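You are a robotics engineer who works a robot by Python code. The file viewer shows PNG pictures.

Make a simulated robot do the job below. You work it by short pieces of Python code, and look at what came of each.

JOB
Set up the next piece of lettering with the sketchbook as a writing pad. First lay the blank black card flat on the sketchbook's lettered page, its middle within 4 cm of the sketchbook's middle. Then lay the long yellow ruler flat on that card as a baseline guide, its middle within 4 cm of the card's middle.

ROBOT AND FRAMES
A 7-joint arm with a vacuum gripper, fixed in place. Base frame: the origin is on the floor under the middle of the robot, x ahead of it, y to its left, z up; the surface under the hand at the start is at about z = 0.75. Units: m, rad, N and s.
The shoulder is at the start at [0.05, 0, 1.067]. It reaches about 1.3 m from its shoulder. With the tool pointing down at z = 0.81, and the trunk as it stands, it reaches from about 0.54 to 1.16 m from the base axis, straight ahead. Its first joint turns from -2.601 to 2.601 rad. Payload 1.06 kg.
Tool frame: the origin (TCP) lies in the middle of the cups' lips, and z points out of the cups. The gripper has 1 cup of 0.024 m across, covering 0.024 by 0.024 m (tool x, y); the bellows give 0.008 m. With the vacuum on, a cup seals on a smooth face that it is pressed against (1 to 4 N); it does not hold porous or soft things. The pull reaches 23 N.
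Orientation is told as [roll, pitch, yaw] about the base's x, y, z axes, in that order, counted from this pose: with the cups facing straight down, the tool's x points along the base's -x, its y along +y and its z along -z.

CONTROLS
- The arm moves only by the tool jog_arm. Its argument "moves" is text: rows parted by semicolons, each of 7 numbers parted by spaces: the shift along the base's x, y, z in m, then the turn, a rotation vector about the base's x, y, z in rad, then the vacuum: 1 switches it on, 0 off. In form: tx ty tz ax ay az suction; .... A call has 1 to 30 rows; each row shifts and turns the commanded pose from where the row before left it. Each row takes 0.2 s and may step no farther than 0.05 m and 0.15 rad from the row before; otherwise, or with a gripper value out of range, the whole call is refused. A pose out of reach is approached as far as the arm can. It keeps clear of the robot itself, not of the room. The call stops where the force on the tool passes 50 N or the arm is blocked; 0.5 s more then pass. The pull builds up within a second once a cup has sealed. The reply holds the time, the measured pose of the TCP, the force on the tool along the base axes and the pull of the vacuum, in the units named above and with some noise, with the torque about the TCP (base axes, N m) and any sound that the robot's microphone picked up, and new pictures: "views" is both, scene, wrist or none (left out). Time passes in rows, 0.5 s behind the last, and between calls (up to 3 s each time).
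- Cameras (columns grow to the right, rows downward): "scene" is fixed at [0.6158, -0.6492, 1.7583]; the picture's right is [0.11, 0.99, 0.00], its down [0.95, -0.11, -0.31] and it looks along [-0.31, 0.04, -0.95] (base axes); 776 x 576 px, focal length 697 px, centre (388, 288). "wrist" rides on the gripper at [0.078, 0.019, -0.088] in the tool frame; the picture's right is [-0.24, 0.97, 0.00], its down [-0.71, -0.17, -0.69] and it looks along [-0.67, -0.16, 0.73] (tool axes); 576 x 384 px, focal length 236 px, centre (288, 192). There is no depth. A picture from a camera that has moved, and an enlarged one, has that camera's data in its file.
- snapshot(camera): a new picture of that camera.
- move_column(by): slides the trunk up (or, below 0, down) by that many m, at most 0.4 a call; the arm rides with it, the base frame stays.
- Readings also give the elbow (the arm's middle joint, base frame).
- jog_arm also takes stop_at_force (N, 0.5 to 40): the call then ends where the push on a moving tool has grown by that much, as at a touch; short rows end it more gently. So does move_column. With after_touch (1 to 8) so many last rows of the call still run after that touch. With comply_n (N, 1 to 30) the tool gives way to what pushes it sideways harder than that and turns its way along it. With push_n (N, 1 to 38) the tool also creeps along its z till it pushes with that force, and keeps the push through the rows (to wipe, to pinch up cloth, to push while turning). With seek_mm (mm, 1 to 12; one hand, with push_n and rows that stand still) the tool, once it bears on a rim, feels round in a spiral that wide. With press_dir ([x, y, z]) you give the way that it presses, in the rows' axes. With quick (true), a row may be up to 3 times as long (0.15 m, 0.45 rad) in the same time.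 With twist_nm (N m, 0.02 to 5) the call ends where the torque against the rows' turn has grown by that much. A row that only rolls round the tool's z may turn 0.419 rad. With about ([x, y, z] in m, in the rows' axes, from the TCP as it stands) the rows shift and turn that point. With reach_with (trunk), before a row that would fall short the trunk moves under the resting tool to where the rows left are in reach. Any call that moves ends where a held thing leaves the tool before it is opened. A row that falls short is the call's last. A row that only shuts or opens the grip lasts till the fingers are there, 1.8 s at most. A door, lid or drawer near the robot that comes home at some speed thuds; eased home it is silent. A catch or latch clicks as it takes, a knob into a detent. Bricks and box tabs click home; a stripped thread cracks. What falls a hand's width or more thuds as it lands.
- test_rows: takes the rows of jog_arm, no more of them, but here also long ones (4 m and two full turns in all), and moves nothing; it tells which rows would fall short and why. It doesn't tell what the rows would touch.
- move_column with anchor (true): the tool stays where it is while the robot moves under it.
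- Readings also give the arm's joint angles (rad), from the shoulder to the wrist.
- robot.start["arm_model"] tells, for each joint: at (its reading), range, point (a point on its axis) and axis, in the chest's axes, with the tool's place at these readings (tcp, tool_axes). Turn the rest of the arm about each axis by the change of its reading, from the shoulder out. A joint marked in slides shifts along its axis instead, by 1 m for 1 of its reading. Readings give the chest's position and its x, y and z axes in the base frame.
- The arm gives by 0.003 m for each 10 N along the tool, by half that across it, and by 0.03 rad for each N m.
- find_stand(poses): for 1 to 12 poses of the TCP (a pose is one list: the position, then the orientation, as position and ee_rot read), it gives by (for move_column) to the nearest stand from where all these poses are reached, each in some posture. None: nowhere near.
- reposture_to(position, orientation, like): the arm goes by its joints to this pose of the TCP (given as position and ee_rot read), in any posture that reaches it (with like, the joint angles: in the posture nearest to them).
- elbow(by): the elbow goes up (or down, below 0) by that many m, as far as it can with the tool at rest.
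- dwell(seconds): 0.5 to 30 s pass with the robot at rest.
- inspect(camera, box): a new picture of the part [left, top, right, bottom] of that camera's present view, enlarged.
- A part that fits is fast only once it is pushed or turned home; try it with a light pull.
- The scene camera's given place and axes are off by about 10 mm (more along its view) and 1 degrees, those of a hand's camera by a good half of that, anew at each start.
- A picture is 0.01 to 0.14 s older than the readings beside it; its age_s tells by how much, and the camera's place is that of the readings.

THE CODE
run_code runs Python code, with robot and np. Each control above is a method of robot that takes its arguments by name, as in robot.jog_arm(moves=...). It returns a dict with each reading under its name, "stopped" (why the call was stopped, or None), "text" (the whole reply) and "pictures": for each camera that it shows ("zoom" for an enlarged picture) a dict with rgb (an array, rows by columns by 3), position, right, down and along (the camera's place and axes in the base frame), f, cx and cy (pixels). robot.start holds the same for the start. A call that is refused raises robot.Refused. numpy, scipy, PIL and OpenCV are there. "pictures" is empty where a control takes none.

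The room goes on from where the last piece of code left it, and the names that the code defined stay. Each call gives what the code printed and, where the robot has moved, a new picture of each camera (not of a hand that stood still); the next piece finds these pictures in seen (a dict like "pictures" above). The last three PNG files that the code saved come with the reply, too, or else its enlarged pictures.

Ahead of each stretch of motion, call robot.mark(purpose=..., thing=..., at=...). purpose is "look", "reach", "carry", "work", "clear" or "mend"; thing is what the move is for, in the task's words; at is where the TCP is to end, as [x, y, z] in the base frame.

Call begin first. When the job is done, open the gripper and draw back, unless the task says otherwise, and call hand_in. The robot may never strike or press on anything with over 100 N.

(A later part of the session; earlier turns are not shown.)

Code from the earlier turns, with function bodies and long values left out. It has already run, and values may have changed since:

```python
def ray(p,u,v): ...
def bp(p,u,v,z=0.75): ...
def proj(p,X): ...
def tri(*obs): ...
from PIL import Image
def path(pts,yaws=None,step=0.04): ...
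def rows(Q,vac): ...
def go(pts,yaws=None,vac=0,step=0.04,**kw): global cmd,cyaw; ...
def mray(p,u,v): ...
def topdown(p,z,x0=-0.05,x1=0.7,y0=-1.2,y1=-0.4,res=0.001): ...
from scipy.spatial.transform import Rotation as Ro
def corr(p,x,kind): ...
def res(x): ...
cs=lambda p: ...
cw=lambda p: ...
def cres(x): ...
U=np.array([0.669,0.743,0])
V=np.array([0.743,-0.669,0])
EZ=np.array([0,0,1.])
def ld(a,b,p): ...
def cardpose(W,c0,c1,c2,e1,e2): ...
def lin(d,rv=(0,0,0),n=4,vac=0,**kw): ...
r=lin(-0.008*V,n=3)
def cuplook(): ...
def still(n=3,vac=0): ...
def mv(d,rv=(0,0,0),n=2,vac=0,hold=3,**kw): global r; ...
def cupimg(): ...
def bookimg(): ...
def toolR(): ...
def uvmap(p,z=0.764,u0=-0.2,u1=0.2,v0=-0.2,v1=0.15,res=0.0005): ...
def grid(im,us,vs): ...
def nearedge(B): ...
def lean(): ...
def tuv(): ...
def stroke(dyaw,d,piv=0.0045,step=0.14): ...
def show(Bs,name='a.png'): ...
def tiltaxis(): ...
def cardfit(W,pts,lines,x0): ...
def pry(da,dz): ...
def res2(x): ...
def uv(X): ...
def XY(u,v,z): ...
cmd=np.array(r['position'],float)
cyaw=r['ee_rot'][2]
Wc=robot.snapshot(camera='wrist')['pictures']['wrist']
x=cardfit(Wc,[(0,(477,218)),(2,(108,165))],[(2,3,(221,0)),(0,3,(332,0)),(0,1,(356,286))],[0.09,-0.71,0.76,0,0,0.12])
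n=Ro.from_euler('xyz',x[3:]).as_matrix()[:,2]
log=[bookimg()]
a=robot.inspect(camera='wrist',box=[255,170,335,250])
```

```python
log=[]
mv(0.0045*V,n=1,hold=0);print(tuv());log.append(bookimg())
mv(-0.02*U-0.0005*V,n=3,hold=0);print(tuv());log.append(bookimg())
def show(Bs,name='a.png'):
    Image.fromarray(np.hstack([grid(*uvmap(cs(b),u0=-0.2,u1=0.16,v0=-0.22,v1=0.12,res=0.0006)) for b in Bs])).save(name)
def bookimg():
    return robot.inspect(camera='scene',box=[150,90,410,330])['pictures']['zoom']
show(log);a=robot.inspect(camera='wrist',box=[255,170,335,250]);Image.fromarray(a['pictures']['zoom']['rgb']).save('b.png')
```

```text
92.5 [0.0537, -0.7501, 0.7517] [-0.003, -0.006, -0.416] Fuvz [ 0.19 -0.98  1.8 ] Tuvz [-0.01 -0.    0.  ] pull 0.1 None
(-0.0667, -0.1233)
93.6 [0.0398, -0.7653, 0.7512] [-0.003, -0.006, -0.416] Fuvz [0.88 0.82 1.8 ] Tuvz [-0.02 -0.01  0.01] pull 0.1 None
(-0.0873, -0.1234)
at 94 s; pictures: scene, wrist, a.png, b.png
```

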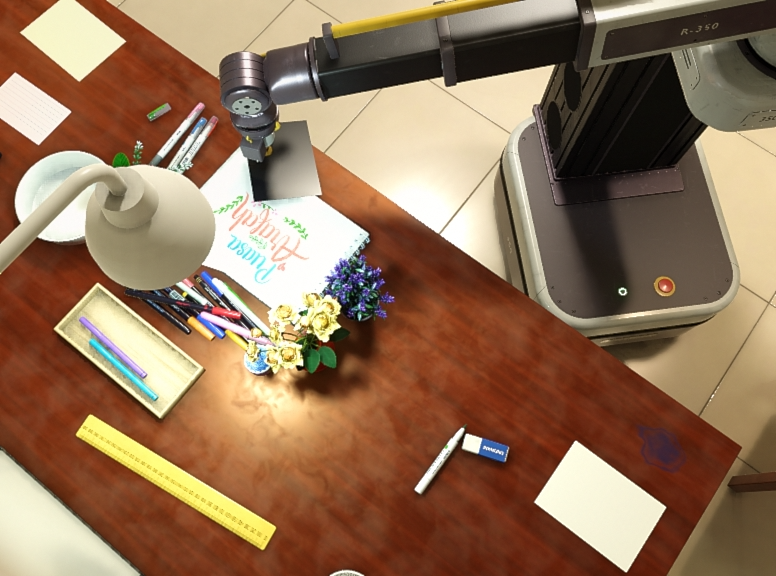

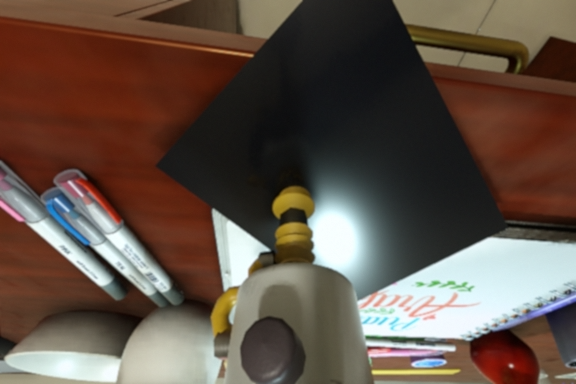

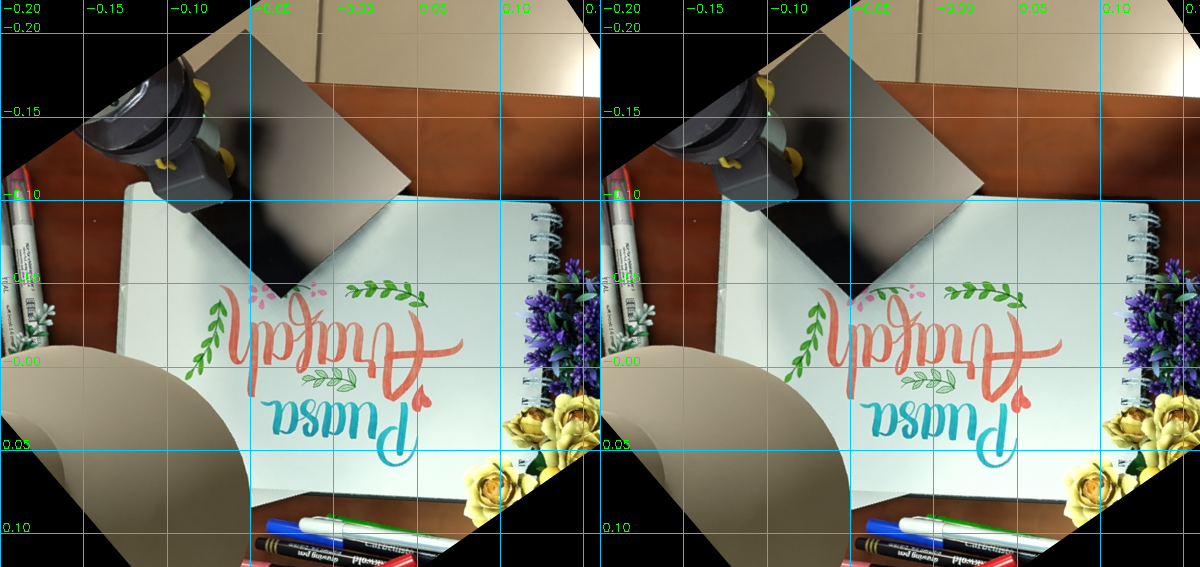

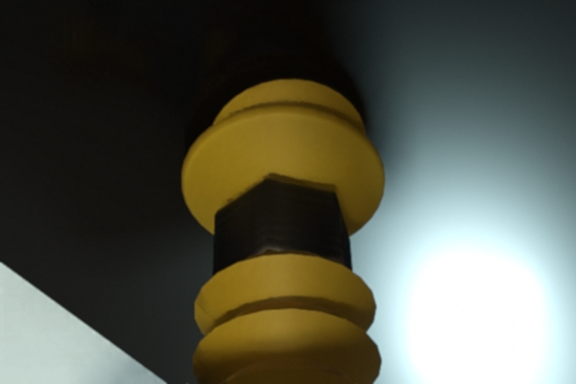

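```python
log=[]
mv(0.0035*EZ-0.0005*V,-0.19*U,n=2,hold=0,about=[0,0,0.006]);print(tuv());log.append(bookimg())
a0=robot.inspect(camera='wrist',box=[255,170,335,250])['pictures']['zoom']['rgb']
mv(-0.02*U-0.001*V,n=3,hold=0);print(tuv());log.append(bookimg())
show(log);a=robot.inspect(camera='wrist',box=[255,170,335,250]);Image.fromarray(np.hstack([a0,a['pictures']['zoom']['rgb']])).save('b.png')
```

```text
94.6 [0.0413, -0.7657, 0.7555] [-0.059, -0.175, -0.412] Fuvz [-0.03 -0.78 -1.4 ] Tuvz [-0.02 -0.02  0.01] pull 0.1 None
(-0.0866, -0.1221)
95.6 [0.028, -0.7797, 0.7549] [-0.059, -0.175, -0.412] Fuvz [-0.65  0.18 -0.3 ] Tuvz [-0.03 -0.03 -0.01] pull 0.0 None
(-0.1059, -0.1226)
at 96 s; pictures: scene, wrist, a.png, b.png
```

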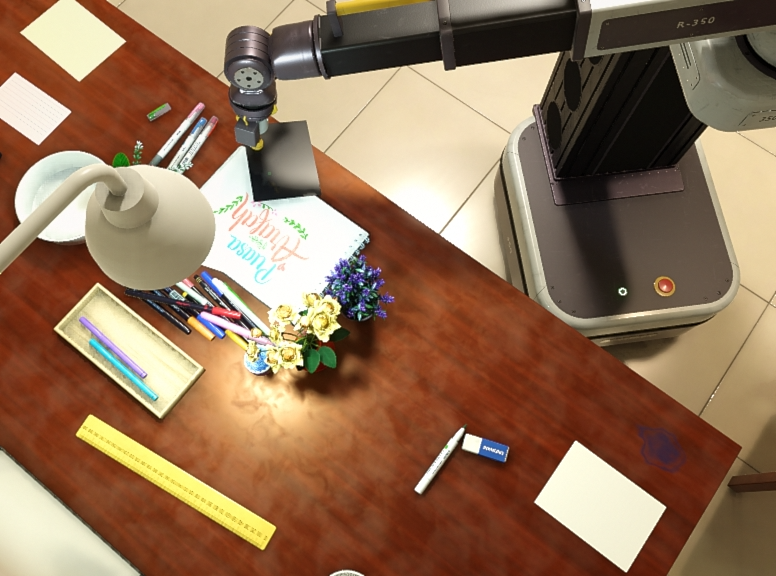

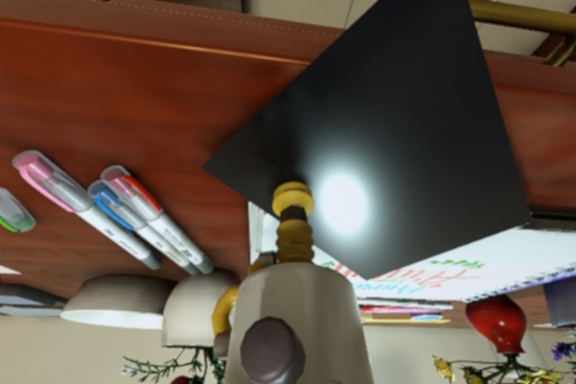

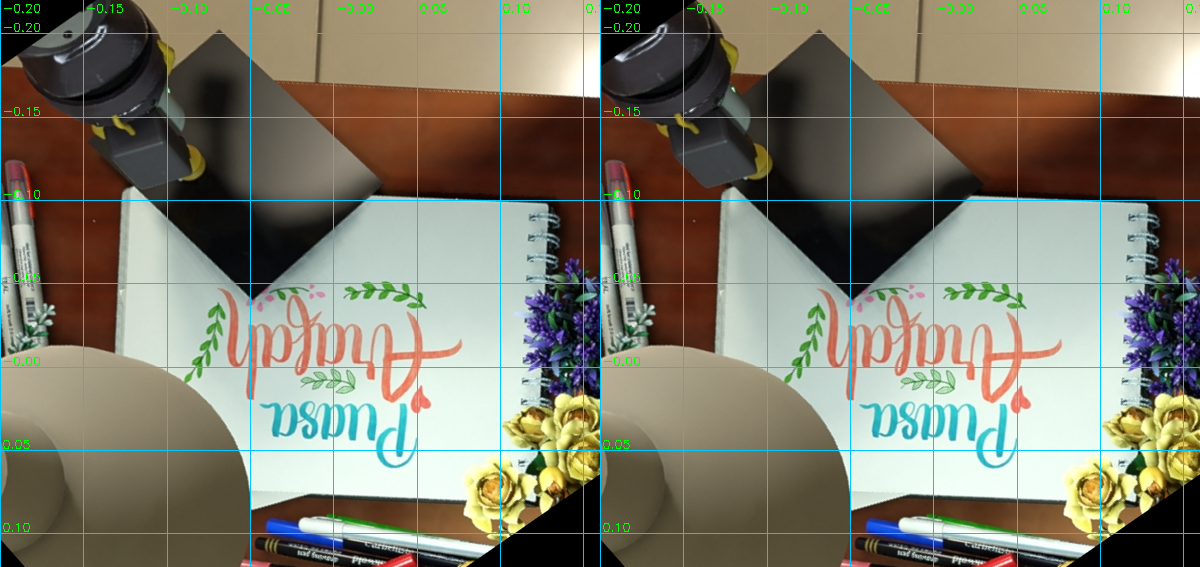

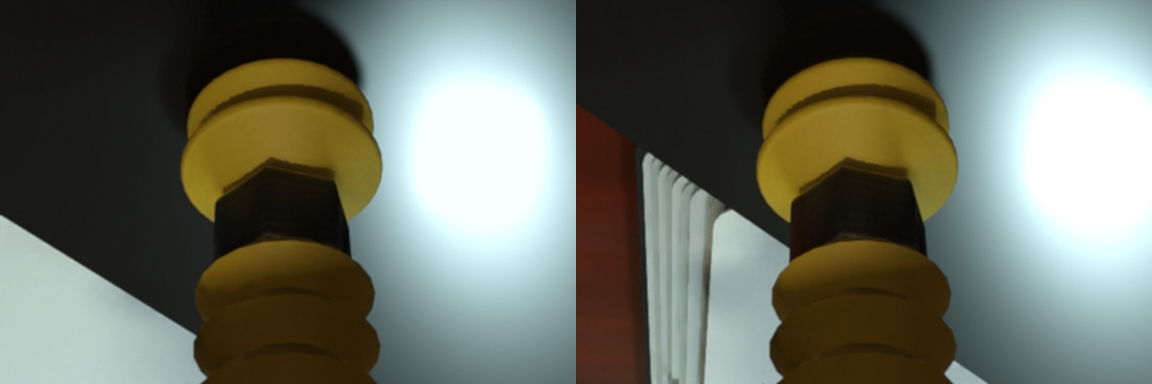

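```python
def rowsof(steps,vac=0): return ';'.join('%.5f %.5f %.5f %.5f %.5f %.5f %d'%(*d,*rv,vac) for d,rv in steps)
Z3_=np.zeros(3)
r=robot.jog_arm(moves=rowsof([(-0.0075*U-0.0003*V,Z3_)]*5+[(-0.0045*U+0.004*V,Z3_)]*3));print(r['text'],tuv())
show([bookimg()])
```

```text
t: 97.7
position: [0.0034, -0.8251, 0.7539]
ee_rot: [-0.059, -0.175, -0.412]
wrist_force: [0.5, -0.7, -0.1]
ft_torque: [0.01, 0.03, -0.01]
pull: 0.1
joint angles: [1.663, 1.419, 0.171, 0.162, 0.155, -1.309, -1.278]
elbow: [-0.0156, -0.7036, 0.9609]
joints allow a turn about the tool's z of: [4.189, -1.745]
trunk travel left (down, up): [-0.562, 0.148]
chest position: [-0.0003, -0.0005, 1.0681]
chest axes: [[1.0, 0.0, 0.0], [0.0, 1.0, 0.0001], [0.0, -0.0001, 1.0]] (-0.1561, -0.1105)
at 98 s; pictures: scene, wrist, a.png
```

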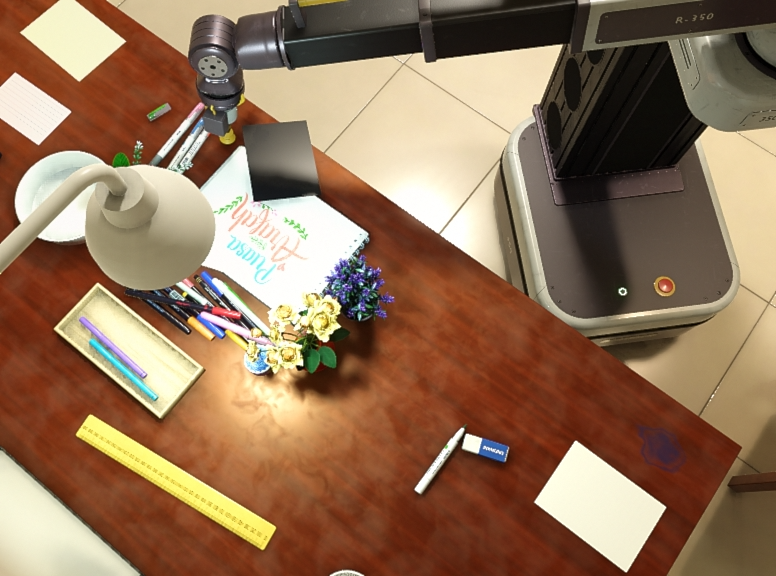

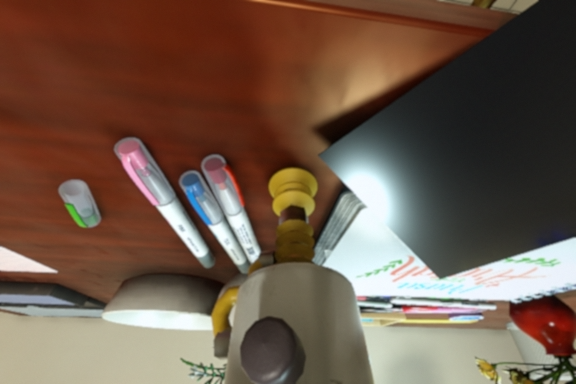

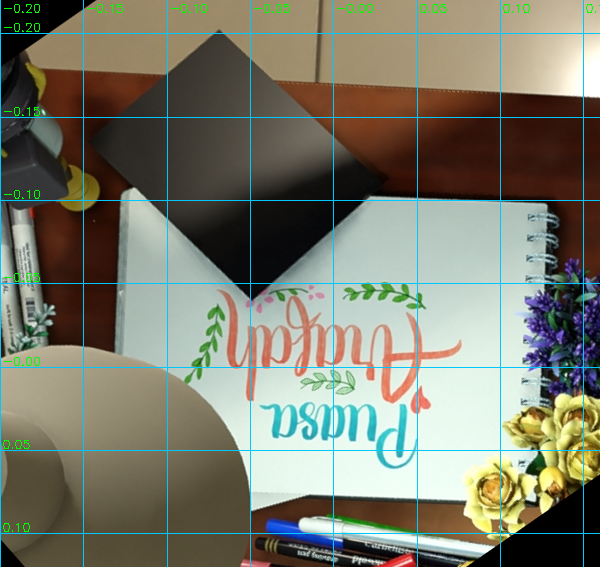

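```python
def smooth(pts,rv=np.zeros(3),vac=0,step=0.03,**kw):
    global r,cmd,cyaw
    cmd=np.array(r['position'],float);cyaw=0
    Q=path(pts,None,step);D=np.diff(Q[:,:3],axis=0);w=np.linalg.norm(D,axis=1);w/=w.sum()
    r=robot.jog_arm(moves=rowsof([(d,np.array(rv)*k) for d,k in zip(D,w)],vac),**kw)
    print(r['t'],r['position'],r['ee_rot'],r['wrist_force'],r['ft_torque'],'pull',r['pull'],r['stopped'],tuv(),[l for l in r['text'].split('\n') if 'heard' in l])
def rv_to(Rt): return (Rt*Ro.from_euler('xyz',r['ee_rot']).inv()).as_rotvec()
robot.mark(purpose='mend',thing='blank black card',at=list(XY(-0.016,-0.0135,0.761)))
Rup=Ro.from_euler('z',-0.416)
smooth([XY(-0.156,-0.109,0.778),XY(-0.105,-0.116,0.786),XY(-0.060,-0.120,0.768)],rv_to(Ro.from_rotvec(-0.14*U)*Rup),step=0.025)
mv(-0.0105*EZ,n=4,hold=2)
log=[bookimg()]
mv(0.012*U+0.028*V+0.0025*EZ,0.14*U,n=5,hold=0);print(tuv());log.append(bookimg());show(log)
```

```text
99.7 [0.0599, -0.7485, 0.7698] [-0.05, -0.145, -0.413] [-0.5, -0.1, 0.2] [0.01, 0.0, 0.02] pull 0.0 None (-0.0614, -0.1197) []
101.2 [0.0586, -0.7476, 0.76] [-0.043, -0.136, -0.414] Fuvz [ 0.51 -0.57  2.52] Tuvz [-0.04 -0.04 -0.05] pull 0.0 None
102.7 [0.0901, -0.7585, 0.761] [-0.003, -0.008, -0.415] Fuvz [ 0.12 -0.91  3.4 ] Tuvz [0.01 0.04 0.03] pull 0.1 None
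(-0.0486, -0.0906)
at 103 s; pictures: scene, wrist, a.png
```

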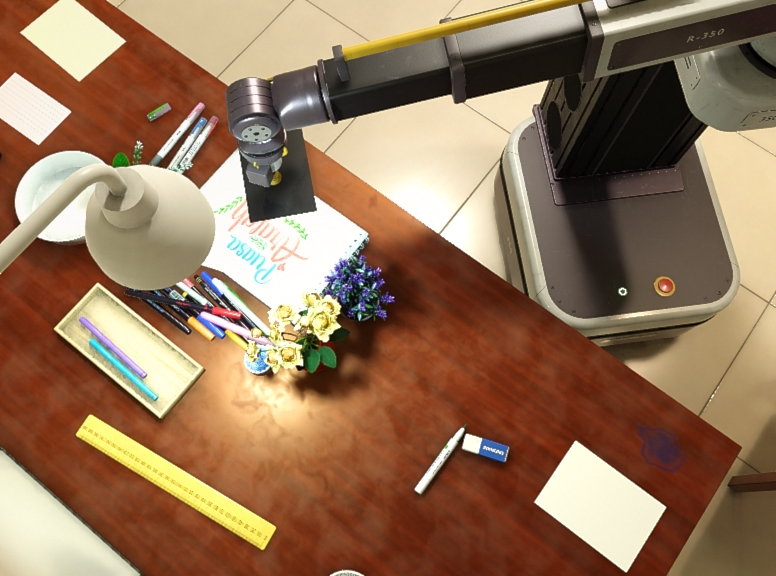

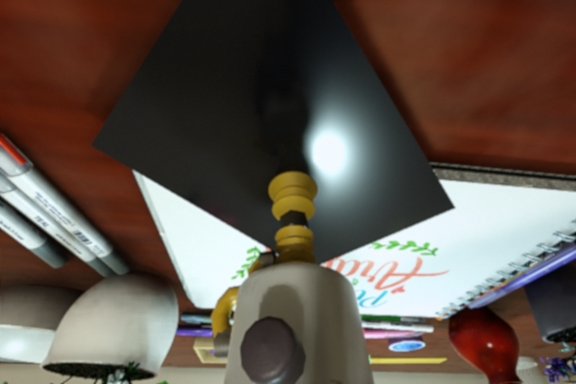

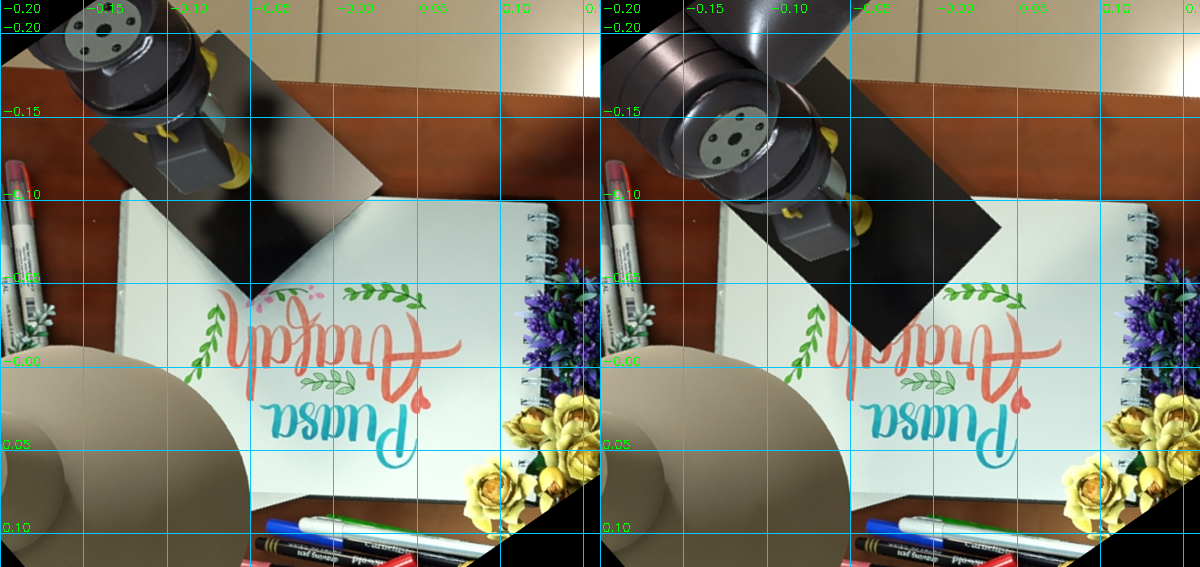

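```python
robot.mark(purpose='carry',thing='blank black card',at=list(XY(-0.0156,-0.0076,0.761)))
smooth([np.array(r['position'])+0.033*U+0.083*V],rv=[0,0,0.06],step=0.012)
B=bookimg();show([B])
```

```text
105.2 [0.1713, -0.7885, 0.7604] [-0.005, -0.007, -0.36] [-0.8, 0.0, 2.8] [0.01, -0.01, 0.0] pull 0.0 None (-0.0166, -0.0102) []
at 105 s; pictures: scene, wrist, a.png
```

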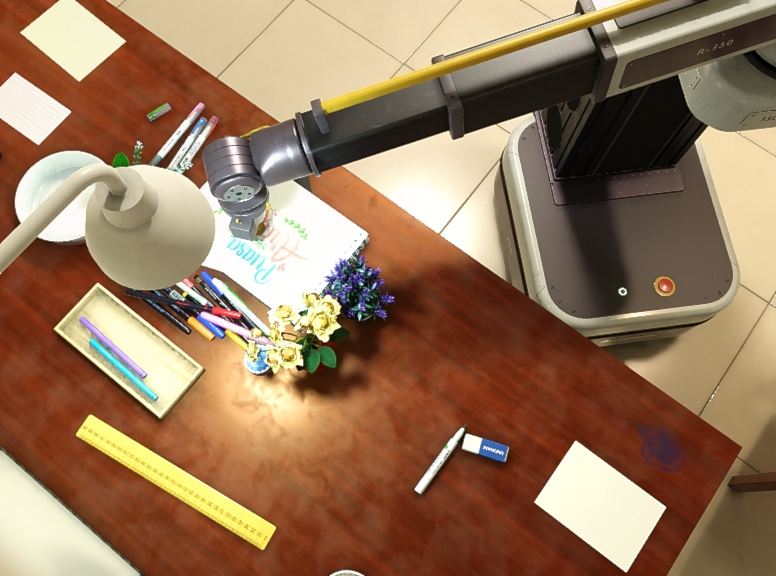

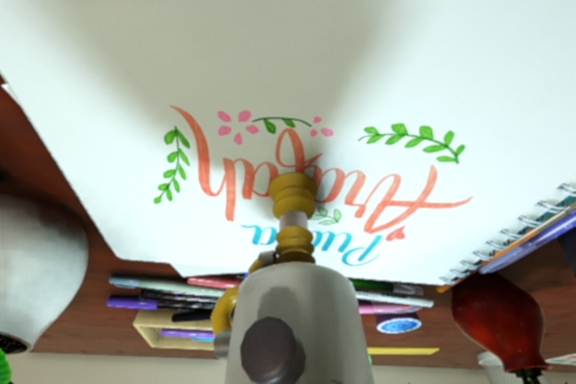

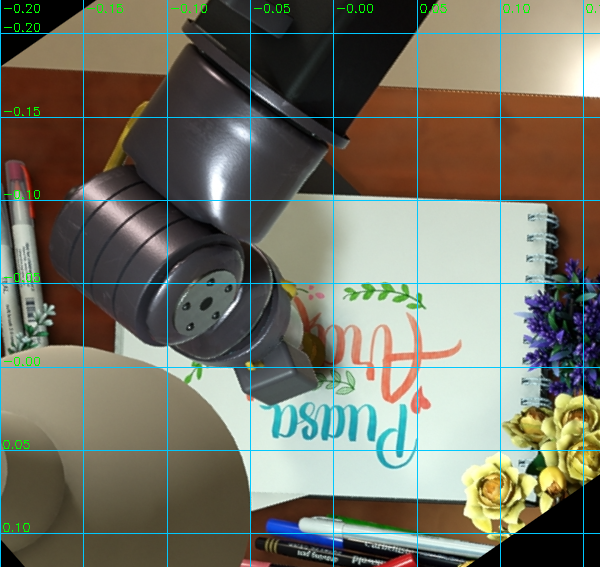

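```python
robot.mark(purpose='mend',thing='blank black card',at=list(XY(-0.06,-0.158,0.755)))
smooth([XY(-0.018,-0.014,0.782),XY(-0.04,-0.085,0.795),XY(-0.06,-0.158,0.782)],rv_to(Ro.from_rotvec(-0.17*U)*Ro.from_euler('z',-0.36)),step=0.03)
Wc=robot.snapshot(camera='wrist')['pictures']['wrist'];B=bookimg();show([B])
Image.fromarray(grid(*uvmap(cw(Wc),z=0.7625,v0=-0.25,v1=0.0))).save('b.png')
```

```text
107.2 [0.034, -0.722, 0.7834] [-0.058, -0.157, -0.356] [0.8, -0.2, -0.6] [0.01, -0.03, 0.01] pull 0.2 None (-0.059, -0.1567) []
at 107 s; pictures: scene, wrist, a.png, b.png
```

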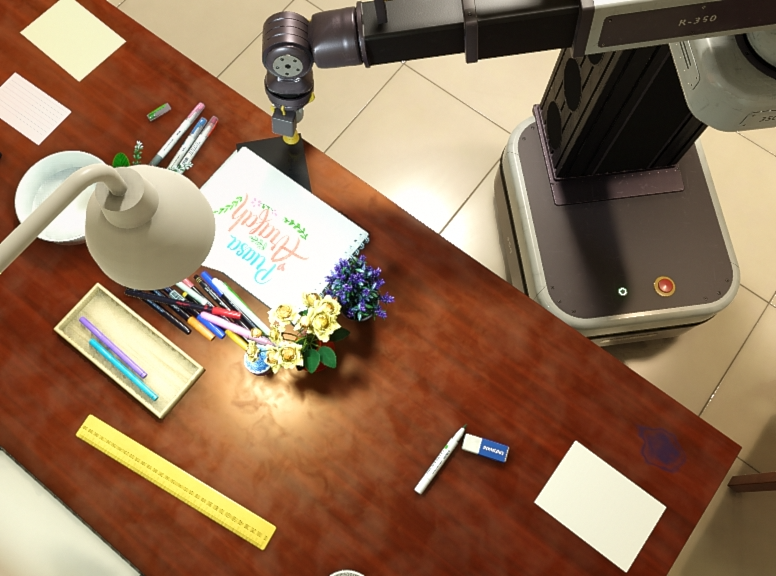

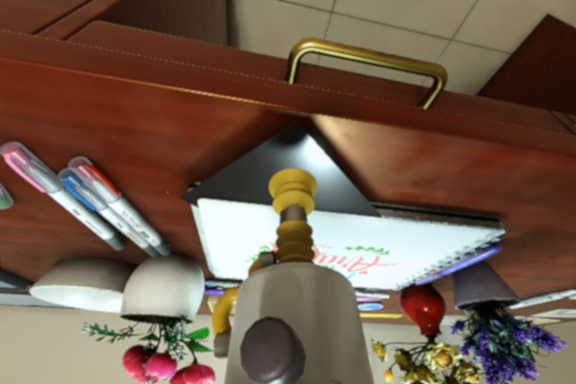

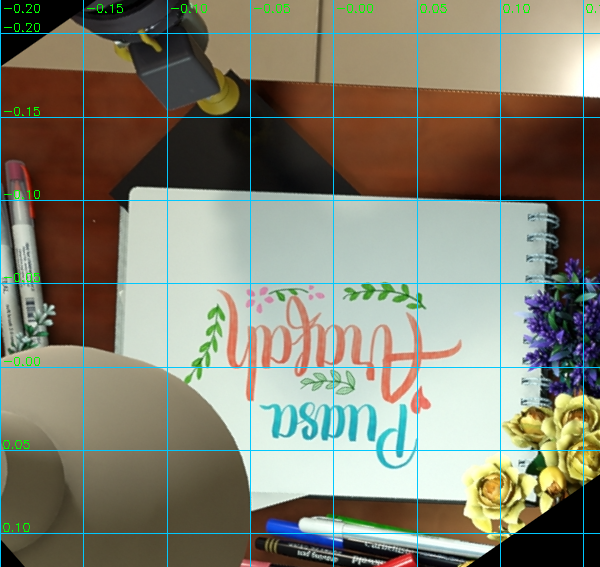

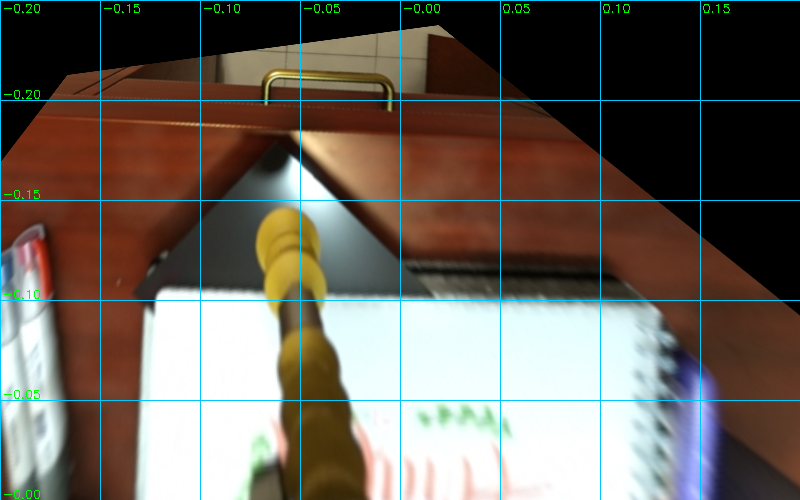

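```python
def cz(): return robot.inspect(camera='wrist',box=[255,160,335,240])['pictures']['zoom']['rgb']
mv(XY(-0.0605,-0.156,0.766)-np.array(r['position']),n=2,hold=0)
mv(XY(-0.0605,-0.155,0.7515)-np.array(r['position']),n=6,hold=2);print(tuv());a0=cz()
mv([0,0,0],n=1,hold=4,vac=1);a1=cz()
Image.fromarray(np.hstack([a0,a1])).save('a.png');show([bookimg()],'b.png')
```

```text
108.0 [0.0328, -0.7228, 0.7663] [-0.058, -0.156, -0.356] Fuvz [-0.27 -0.3   0.6 ] Tuvz [0.   0.   0.01] pull 0.0 None
109.7 [0.0347, -0.7237, 0.7501] [-0.058, -0.156, -0.356] Fuvz [-0.83 -0.45  3.19] Tuvz [-0.01  0.01 -0.03] pull 0.1 None
(-0.0598, -0.1551)
111.3 [0.0348, -0.7237, 0.7499] [-0.058, -0.159, -0.355] Fuvz [-0.79 -0.28  2.87] Tuvz [-0.02  0.05  0.01] pull 16.2 None
at 111 s; pictures: scene, wrist, a.png, b.png
```

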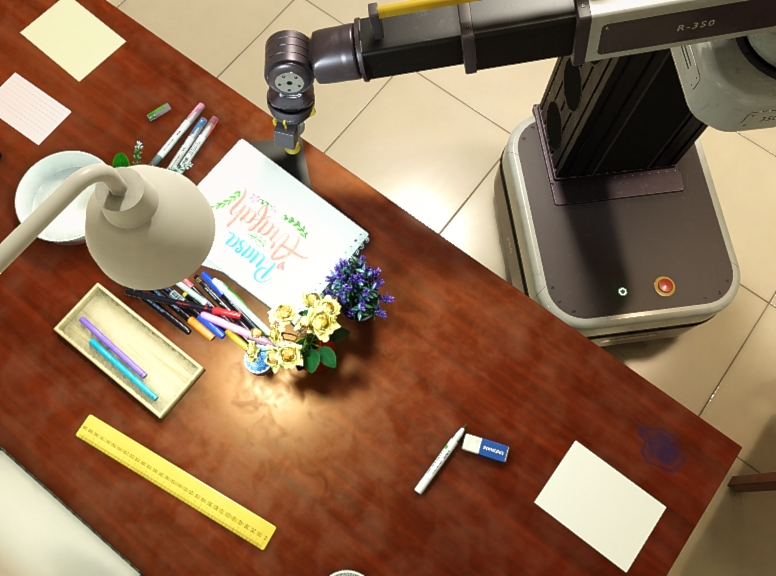

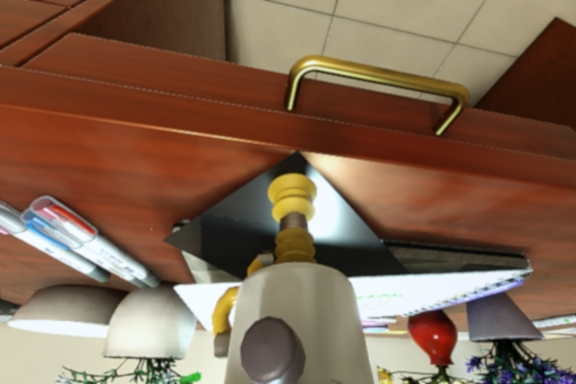

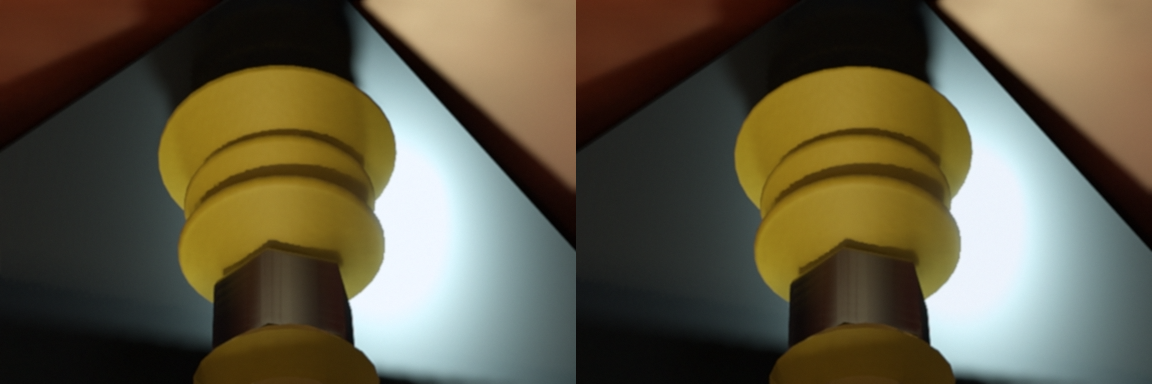

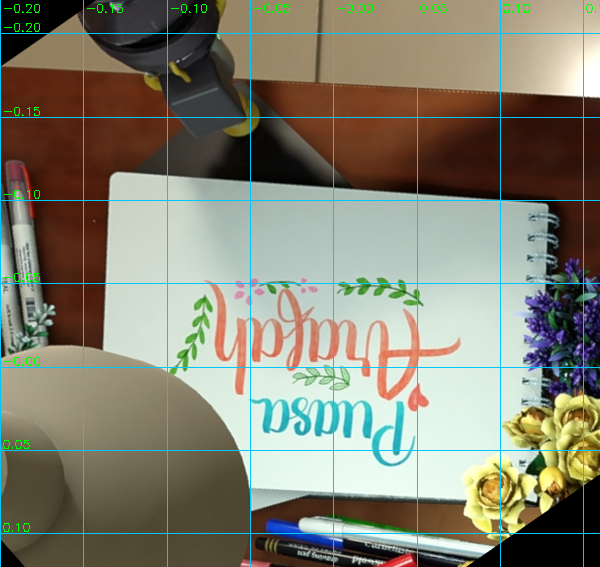

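```python
robot.mark(purpose='mend',thing='blank black card',at=list(XY(-0.06,-0.275,0.765)))
mv(0.013*EZ,0.17*U,n=4,hold=0,vac=1);a1=cz()
Wc=robot.snapshot(camera='wrist')['pictures']['wrist']
Image.fromarray(np.hstack([a0,a1])).save('a.png');show([bookimg()],'b.png')
```

```text
112.6 [0.0344, -0.7248, 0.7633] [0.003, -0.002, -0.36] Fuvz [-0.48 -0.24 -0.8 ] Tuvz [-0.01 -0.02  0.02] pull 16.2 None
at 113 s; pictures: scene, wrist, a.png, b.png
```

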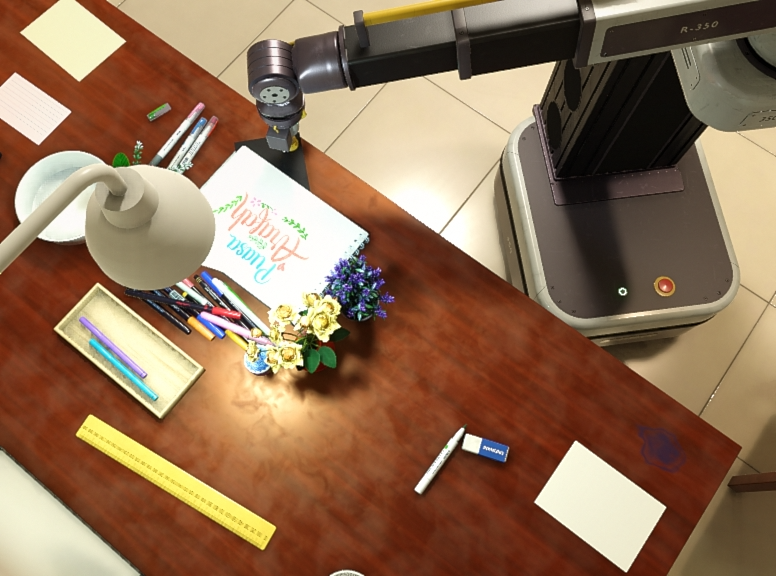

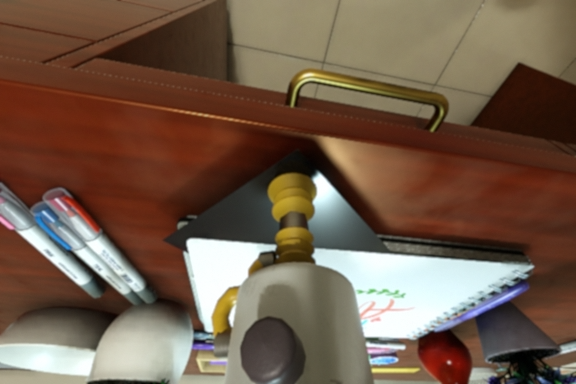

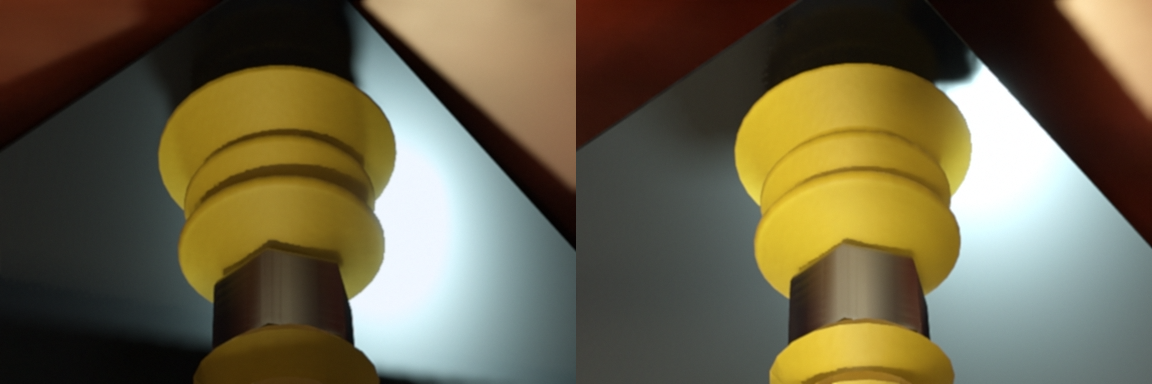

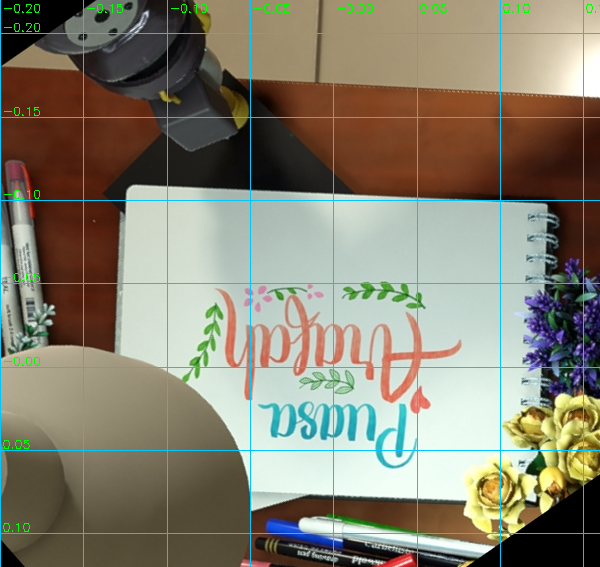

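```python
p0=np.array(r['position'])
smooth([p0-0.02*V-0.002*EZ,p0-0.118*V-0.002*EZ],vac=1,step=0.016)
log=[robot.inspect(camera='scene',box=[150,40,430,330])['pictures']['zoom']];Wc=robot.snapshot(camera='wrist')['pictures']['wrist']
Image.fromarray(log[0]['rgb']).save('a.png')
```

```text
115.0 [-0.0542, -0.6466, 0.7606] [0.003, -0.003, -0.362] [0.9, 0.9, -0.2] [-0.01, 0.03, 0.01] pull 15.9 None (-0.062, -0.2727) []
at 115 s; pictures: scene, wrist, a.png
```

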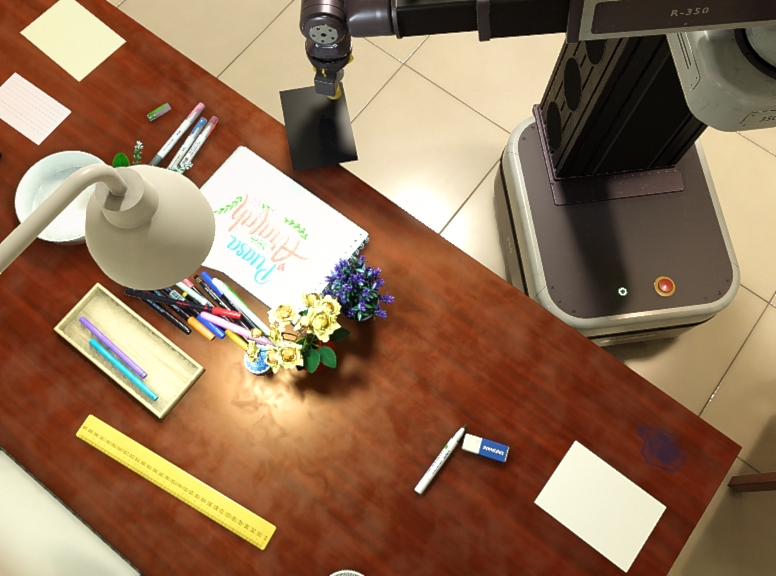

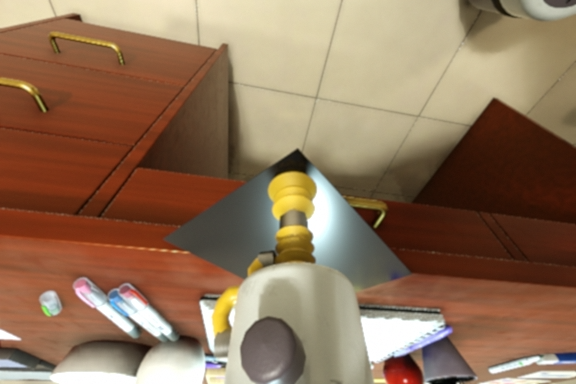

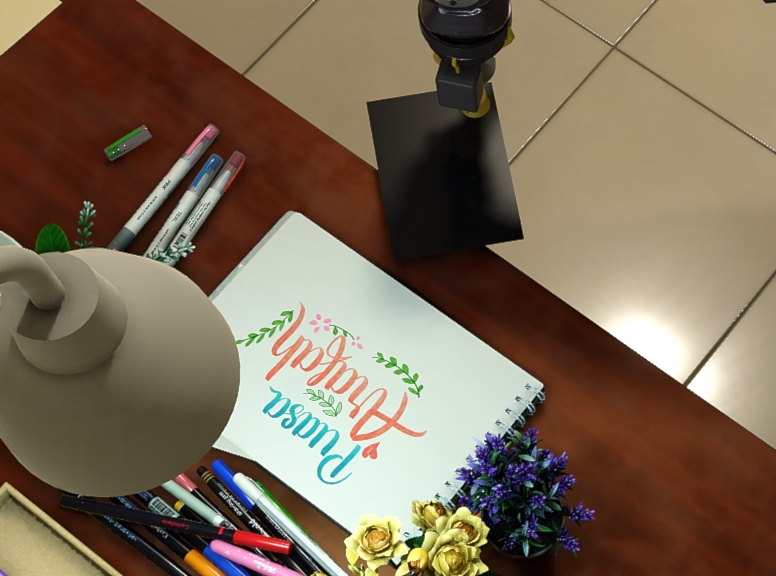

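```python
x=cardfit(Wc,[(3,(299,148.5)),(2,(164,239.5)),(0,(411,274))],[(2,1,(245,280)),(0,1,(358,290))],[0.0,-0.68,0.765,0,0,0.08])
off=x[:3]-np.array(r['position']);print('offset',off,off@U,off@V)
ZS=cs(log[0]);cc=[bp(ZS,*q,z=0.7645) for q in [(367,102),(523,239),(394,261)]];print(cc,(cc[0]+cc[1])/2-r['position'],np.degrees(np.arctan2(*(cc[2]-cc[0])[1::-1])))
Image.fromarray(grid(*uvmap(ZS,z=0.7625,u0=-0.22,u1=0.2,v0=-0.18,v1=0.15,res=0.0004))).save('a.png')
```

```text
[ 0.0057 -0.6813  0.7614 -0.0224  0.009   0.0619] 0.5845605804717042
[[ 0.0418 -0.1906  0.7596]
 [-0.0317 -0.1157  0.7619]
 [-0.1373 -0.2193  0.7632]
 [-0.0638 -0.2942  0.7609]]
offset [ 0.0599 -0.0347  0.0008] 0.014286697856975561 0.06775429714391301
[array([-0.0651, -0.7368,  0.7645]), array([ 0.0766, -0.6238,  0.7645]), array([ 0.0831, -0.7273,  0.7645])] [ 0.06   -0.0337  0.0039] 3.668848201620981
at 115 s; pictures: a.png
```

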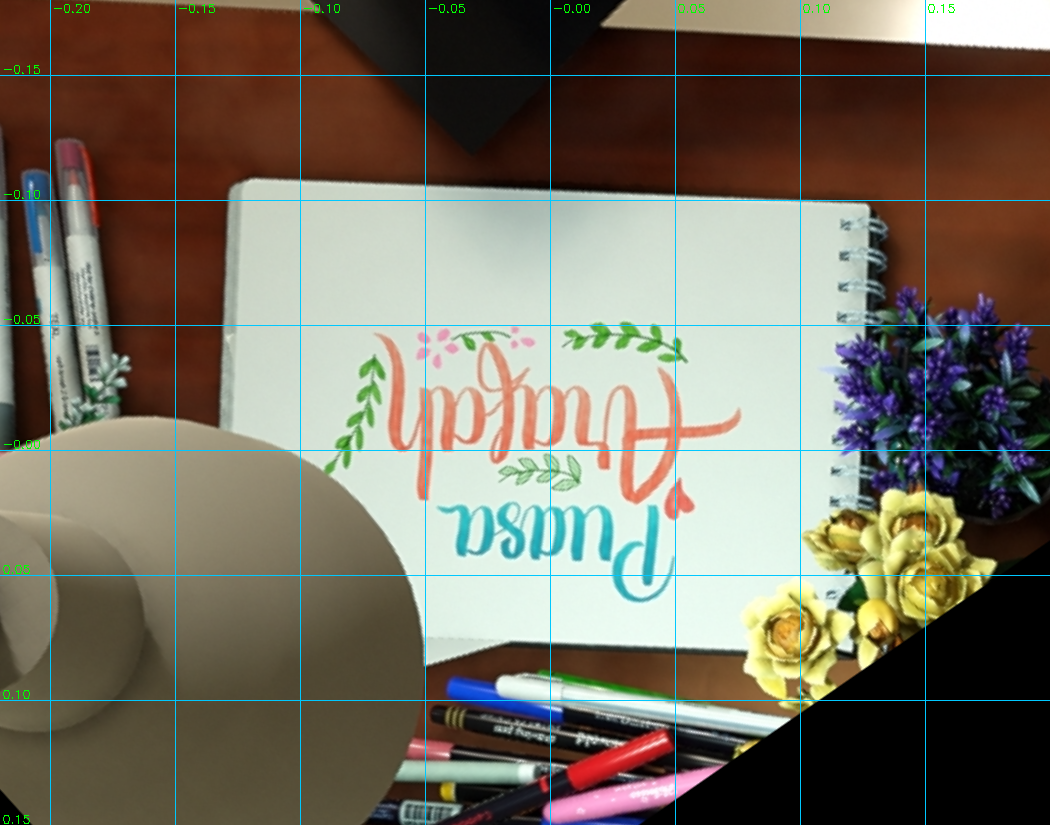

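```python
robot.mark(purpose='carry',thing='blank black card',at=list(XY(-0.036,-0.081,0.762)))
smooth([XY(-0.061,-0.268,0.780),XY(-0.05,-0.18,0.788),XY(-0.038,-0.095,0.782),XY(-0.036,-0.081,0.770)],rv=[0.021,0.013,0.06],vac=1,step=0.028)
mv(XY(-0.036,-0.081,0.7632)-np.array(r['position']),n=4,hold=2,vac=1);print(tuv())
Wc=robot.snapshot(camera='wrist')['pictures']['wrist']
b=robot.inspect(camera='scene',box=[200,150,340,290]);Image.fromarray(b['pictures']['zoom']['rgb']).save('a.png')
a=robot.inspect(camera='wrist',box=[140,120,440,320]);Image.fromarray(a['pictures']['zoom']['rgb']).resize((1152,768),Image.LANCZOS).save('b.png')
```

```text
117.4 [0.1084, -0.7562, 0.7707] [0.019, 0.018, -0.299] [-0.1, 0.3, 0.3] [0.0, 0.02, -0.01] pull 16.3 None (-0.0347, -0.0786) []
118.7 [0.1043, -0.7556, 0.7627] [0.019, 0.015, -0.297] Fuvz [0.06 0.36 0.54] Tuvz [-0.09  0.02  0.04] pull 16.5 None
(-0.037, -0.082)
at 119 s; pictures: scene, wrist, a.png, b.png
```

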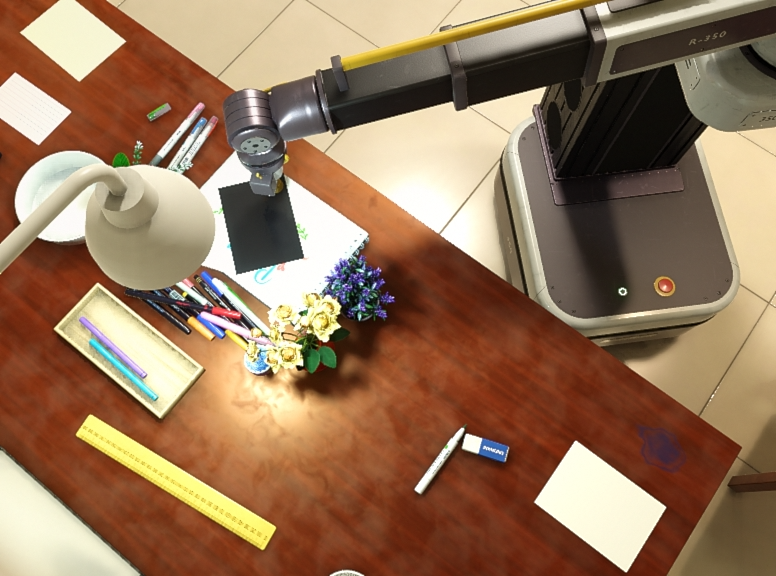

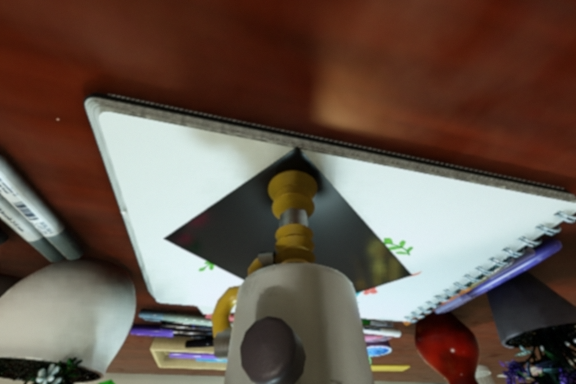

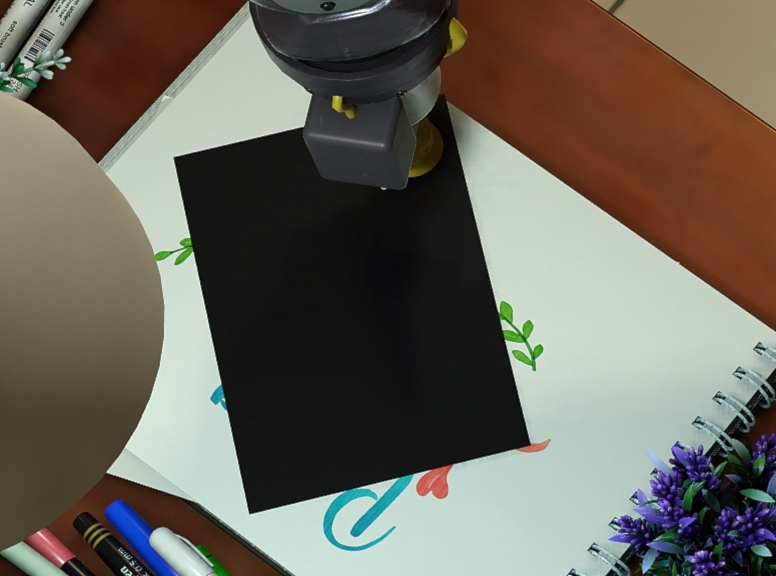

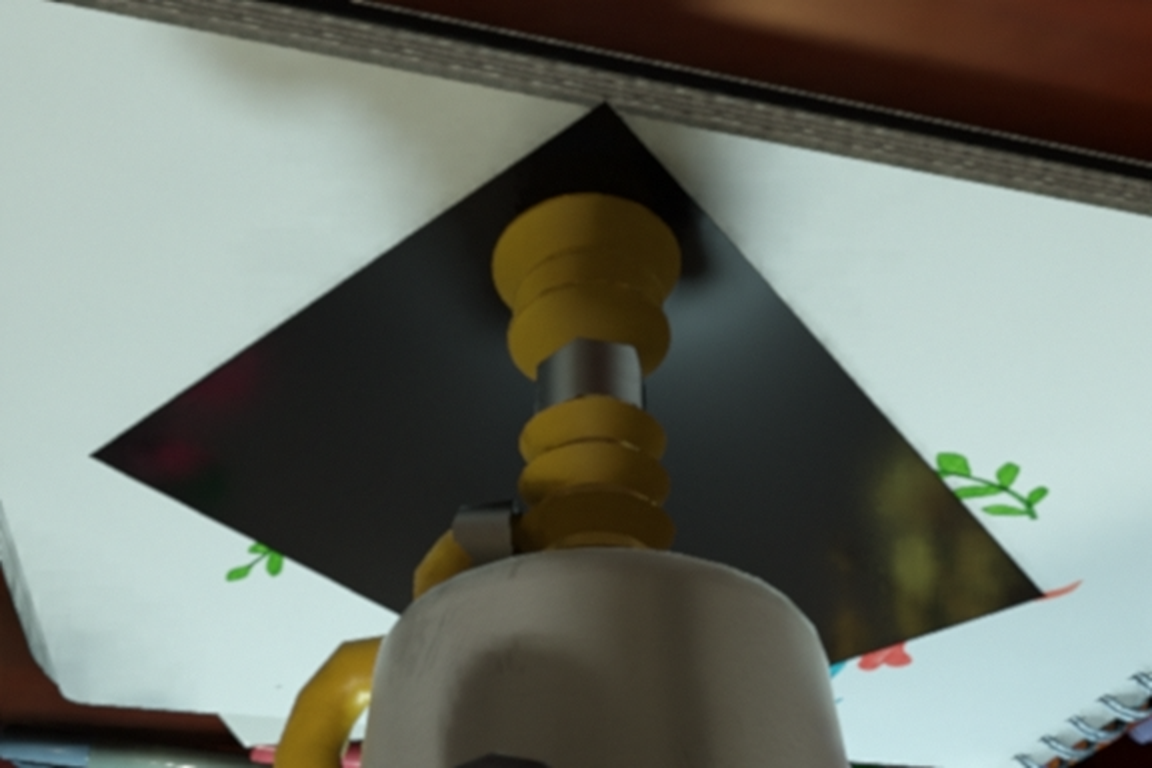

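```python
robot.mark(purpose='clear',thing='blank black card',at=list(XY(-0.037,-0.082,0.80)))
r=robot.jog_arm(moves=still(3)+';0 0 0.004 0 0 0 0;0 0 0.012 0 0 0 0;0 0 0.02 0 0 0 0');print(r['text'])
b=robot.inspect(camera='scene',box=[200,150,340,290]);Image.fromarray(b['pictures']['zoom']['rgb']).save('a.png')
Image.fromarray(grid(*uvmap(cs(bookimg()),z=0.7635))).save('b.png')
```

```text
t: 120.9
position: [0.1038, -0.7552, 0.7992]
ee_rot: [0.019, 0.015, -0.297]
wrist_force: [0.4, -0.3, -0.6]
ft_torque: [0.01, 0.03, 0.01]
pull: 0.0
joint angles: [1.499, 1.473, 0.147, 0.14, -0.007, -1.496, -1.201]
elbow: [0.0966, -0.6585, 0.9995]
joints allow a turn about the tool's z of: [4.189, -1.745]
trunk travel left (down, up): [-0.562, 0.148]
chest position: [-0.0003, -0.0006, 1.068]
chest axes: [[1.0, 0.0, 0.0], [0.0, 1.0, 0.0002], [0.0, -0.0002, 1.0]]
at 121 s; pictures: scene, wrist, a.png, b.png
```

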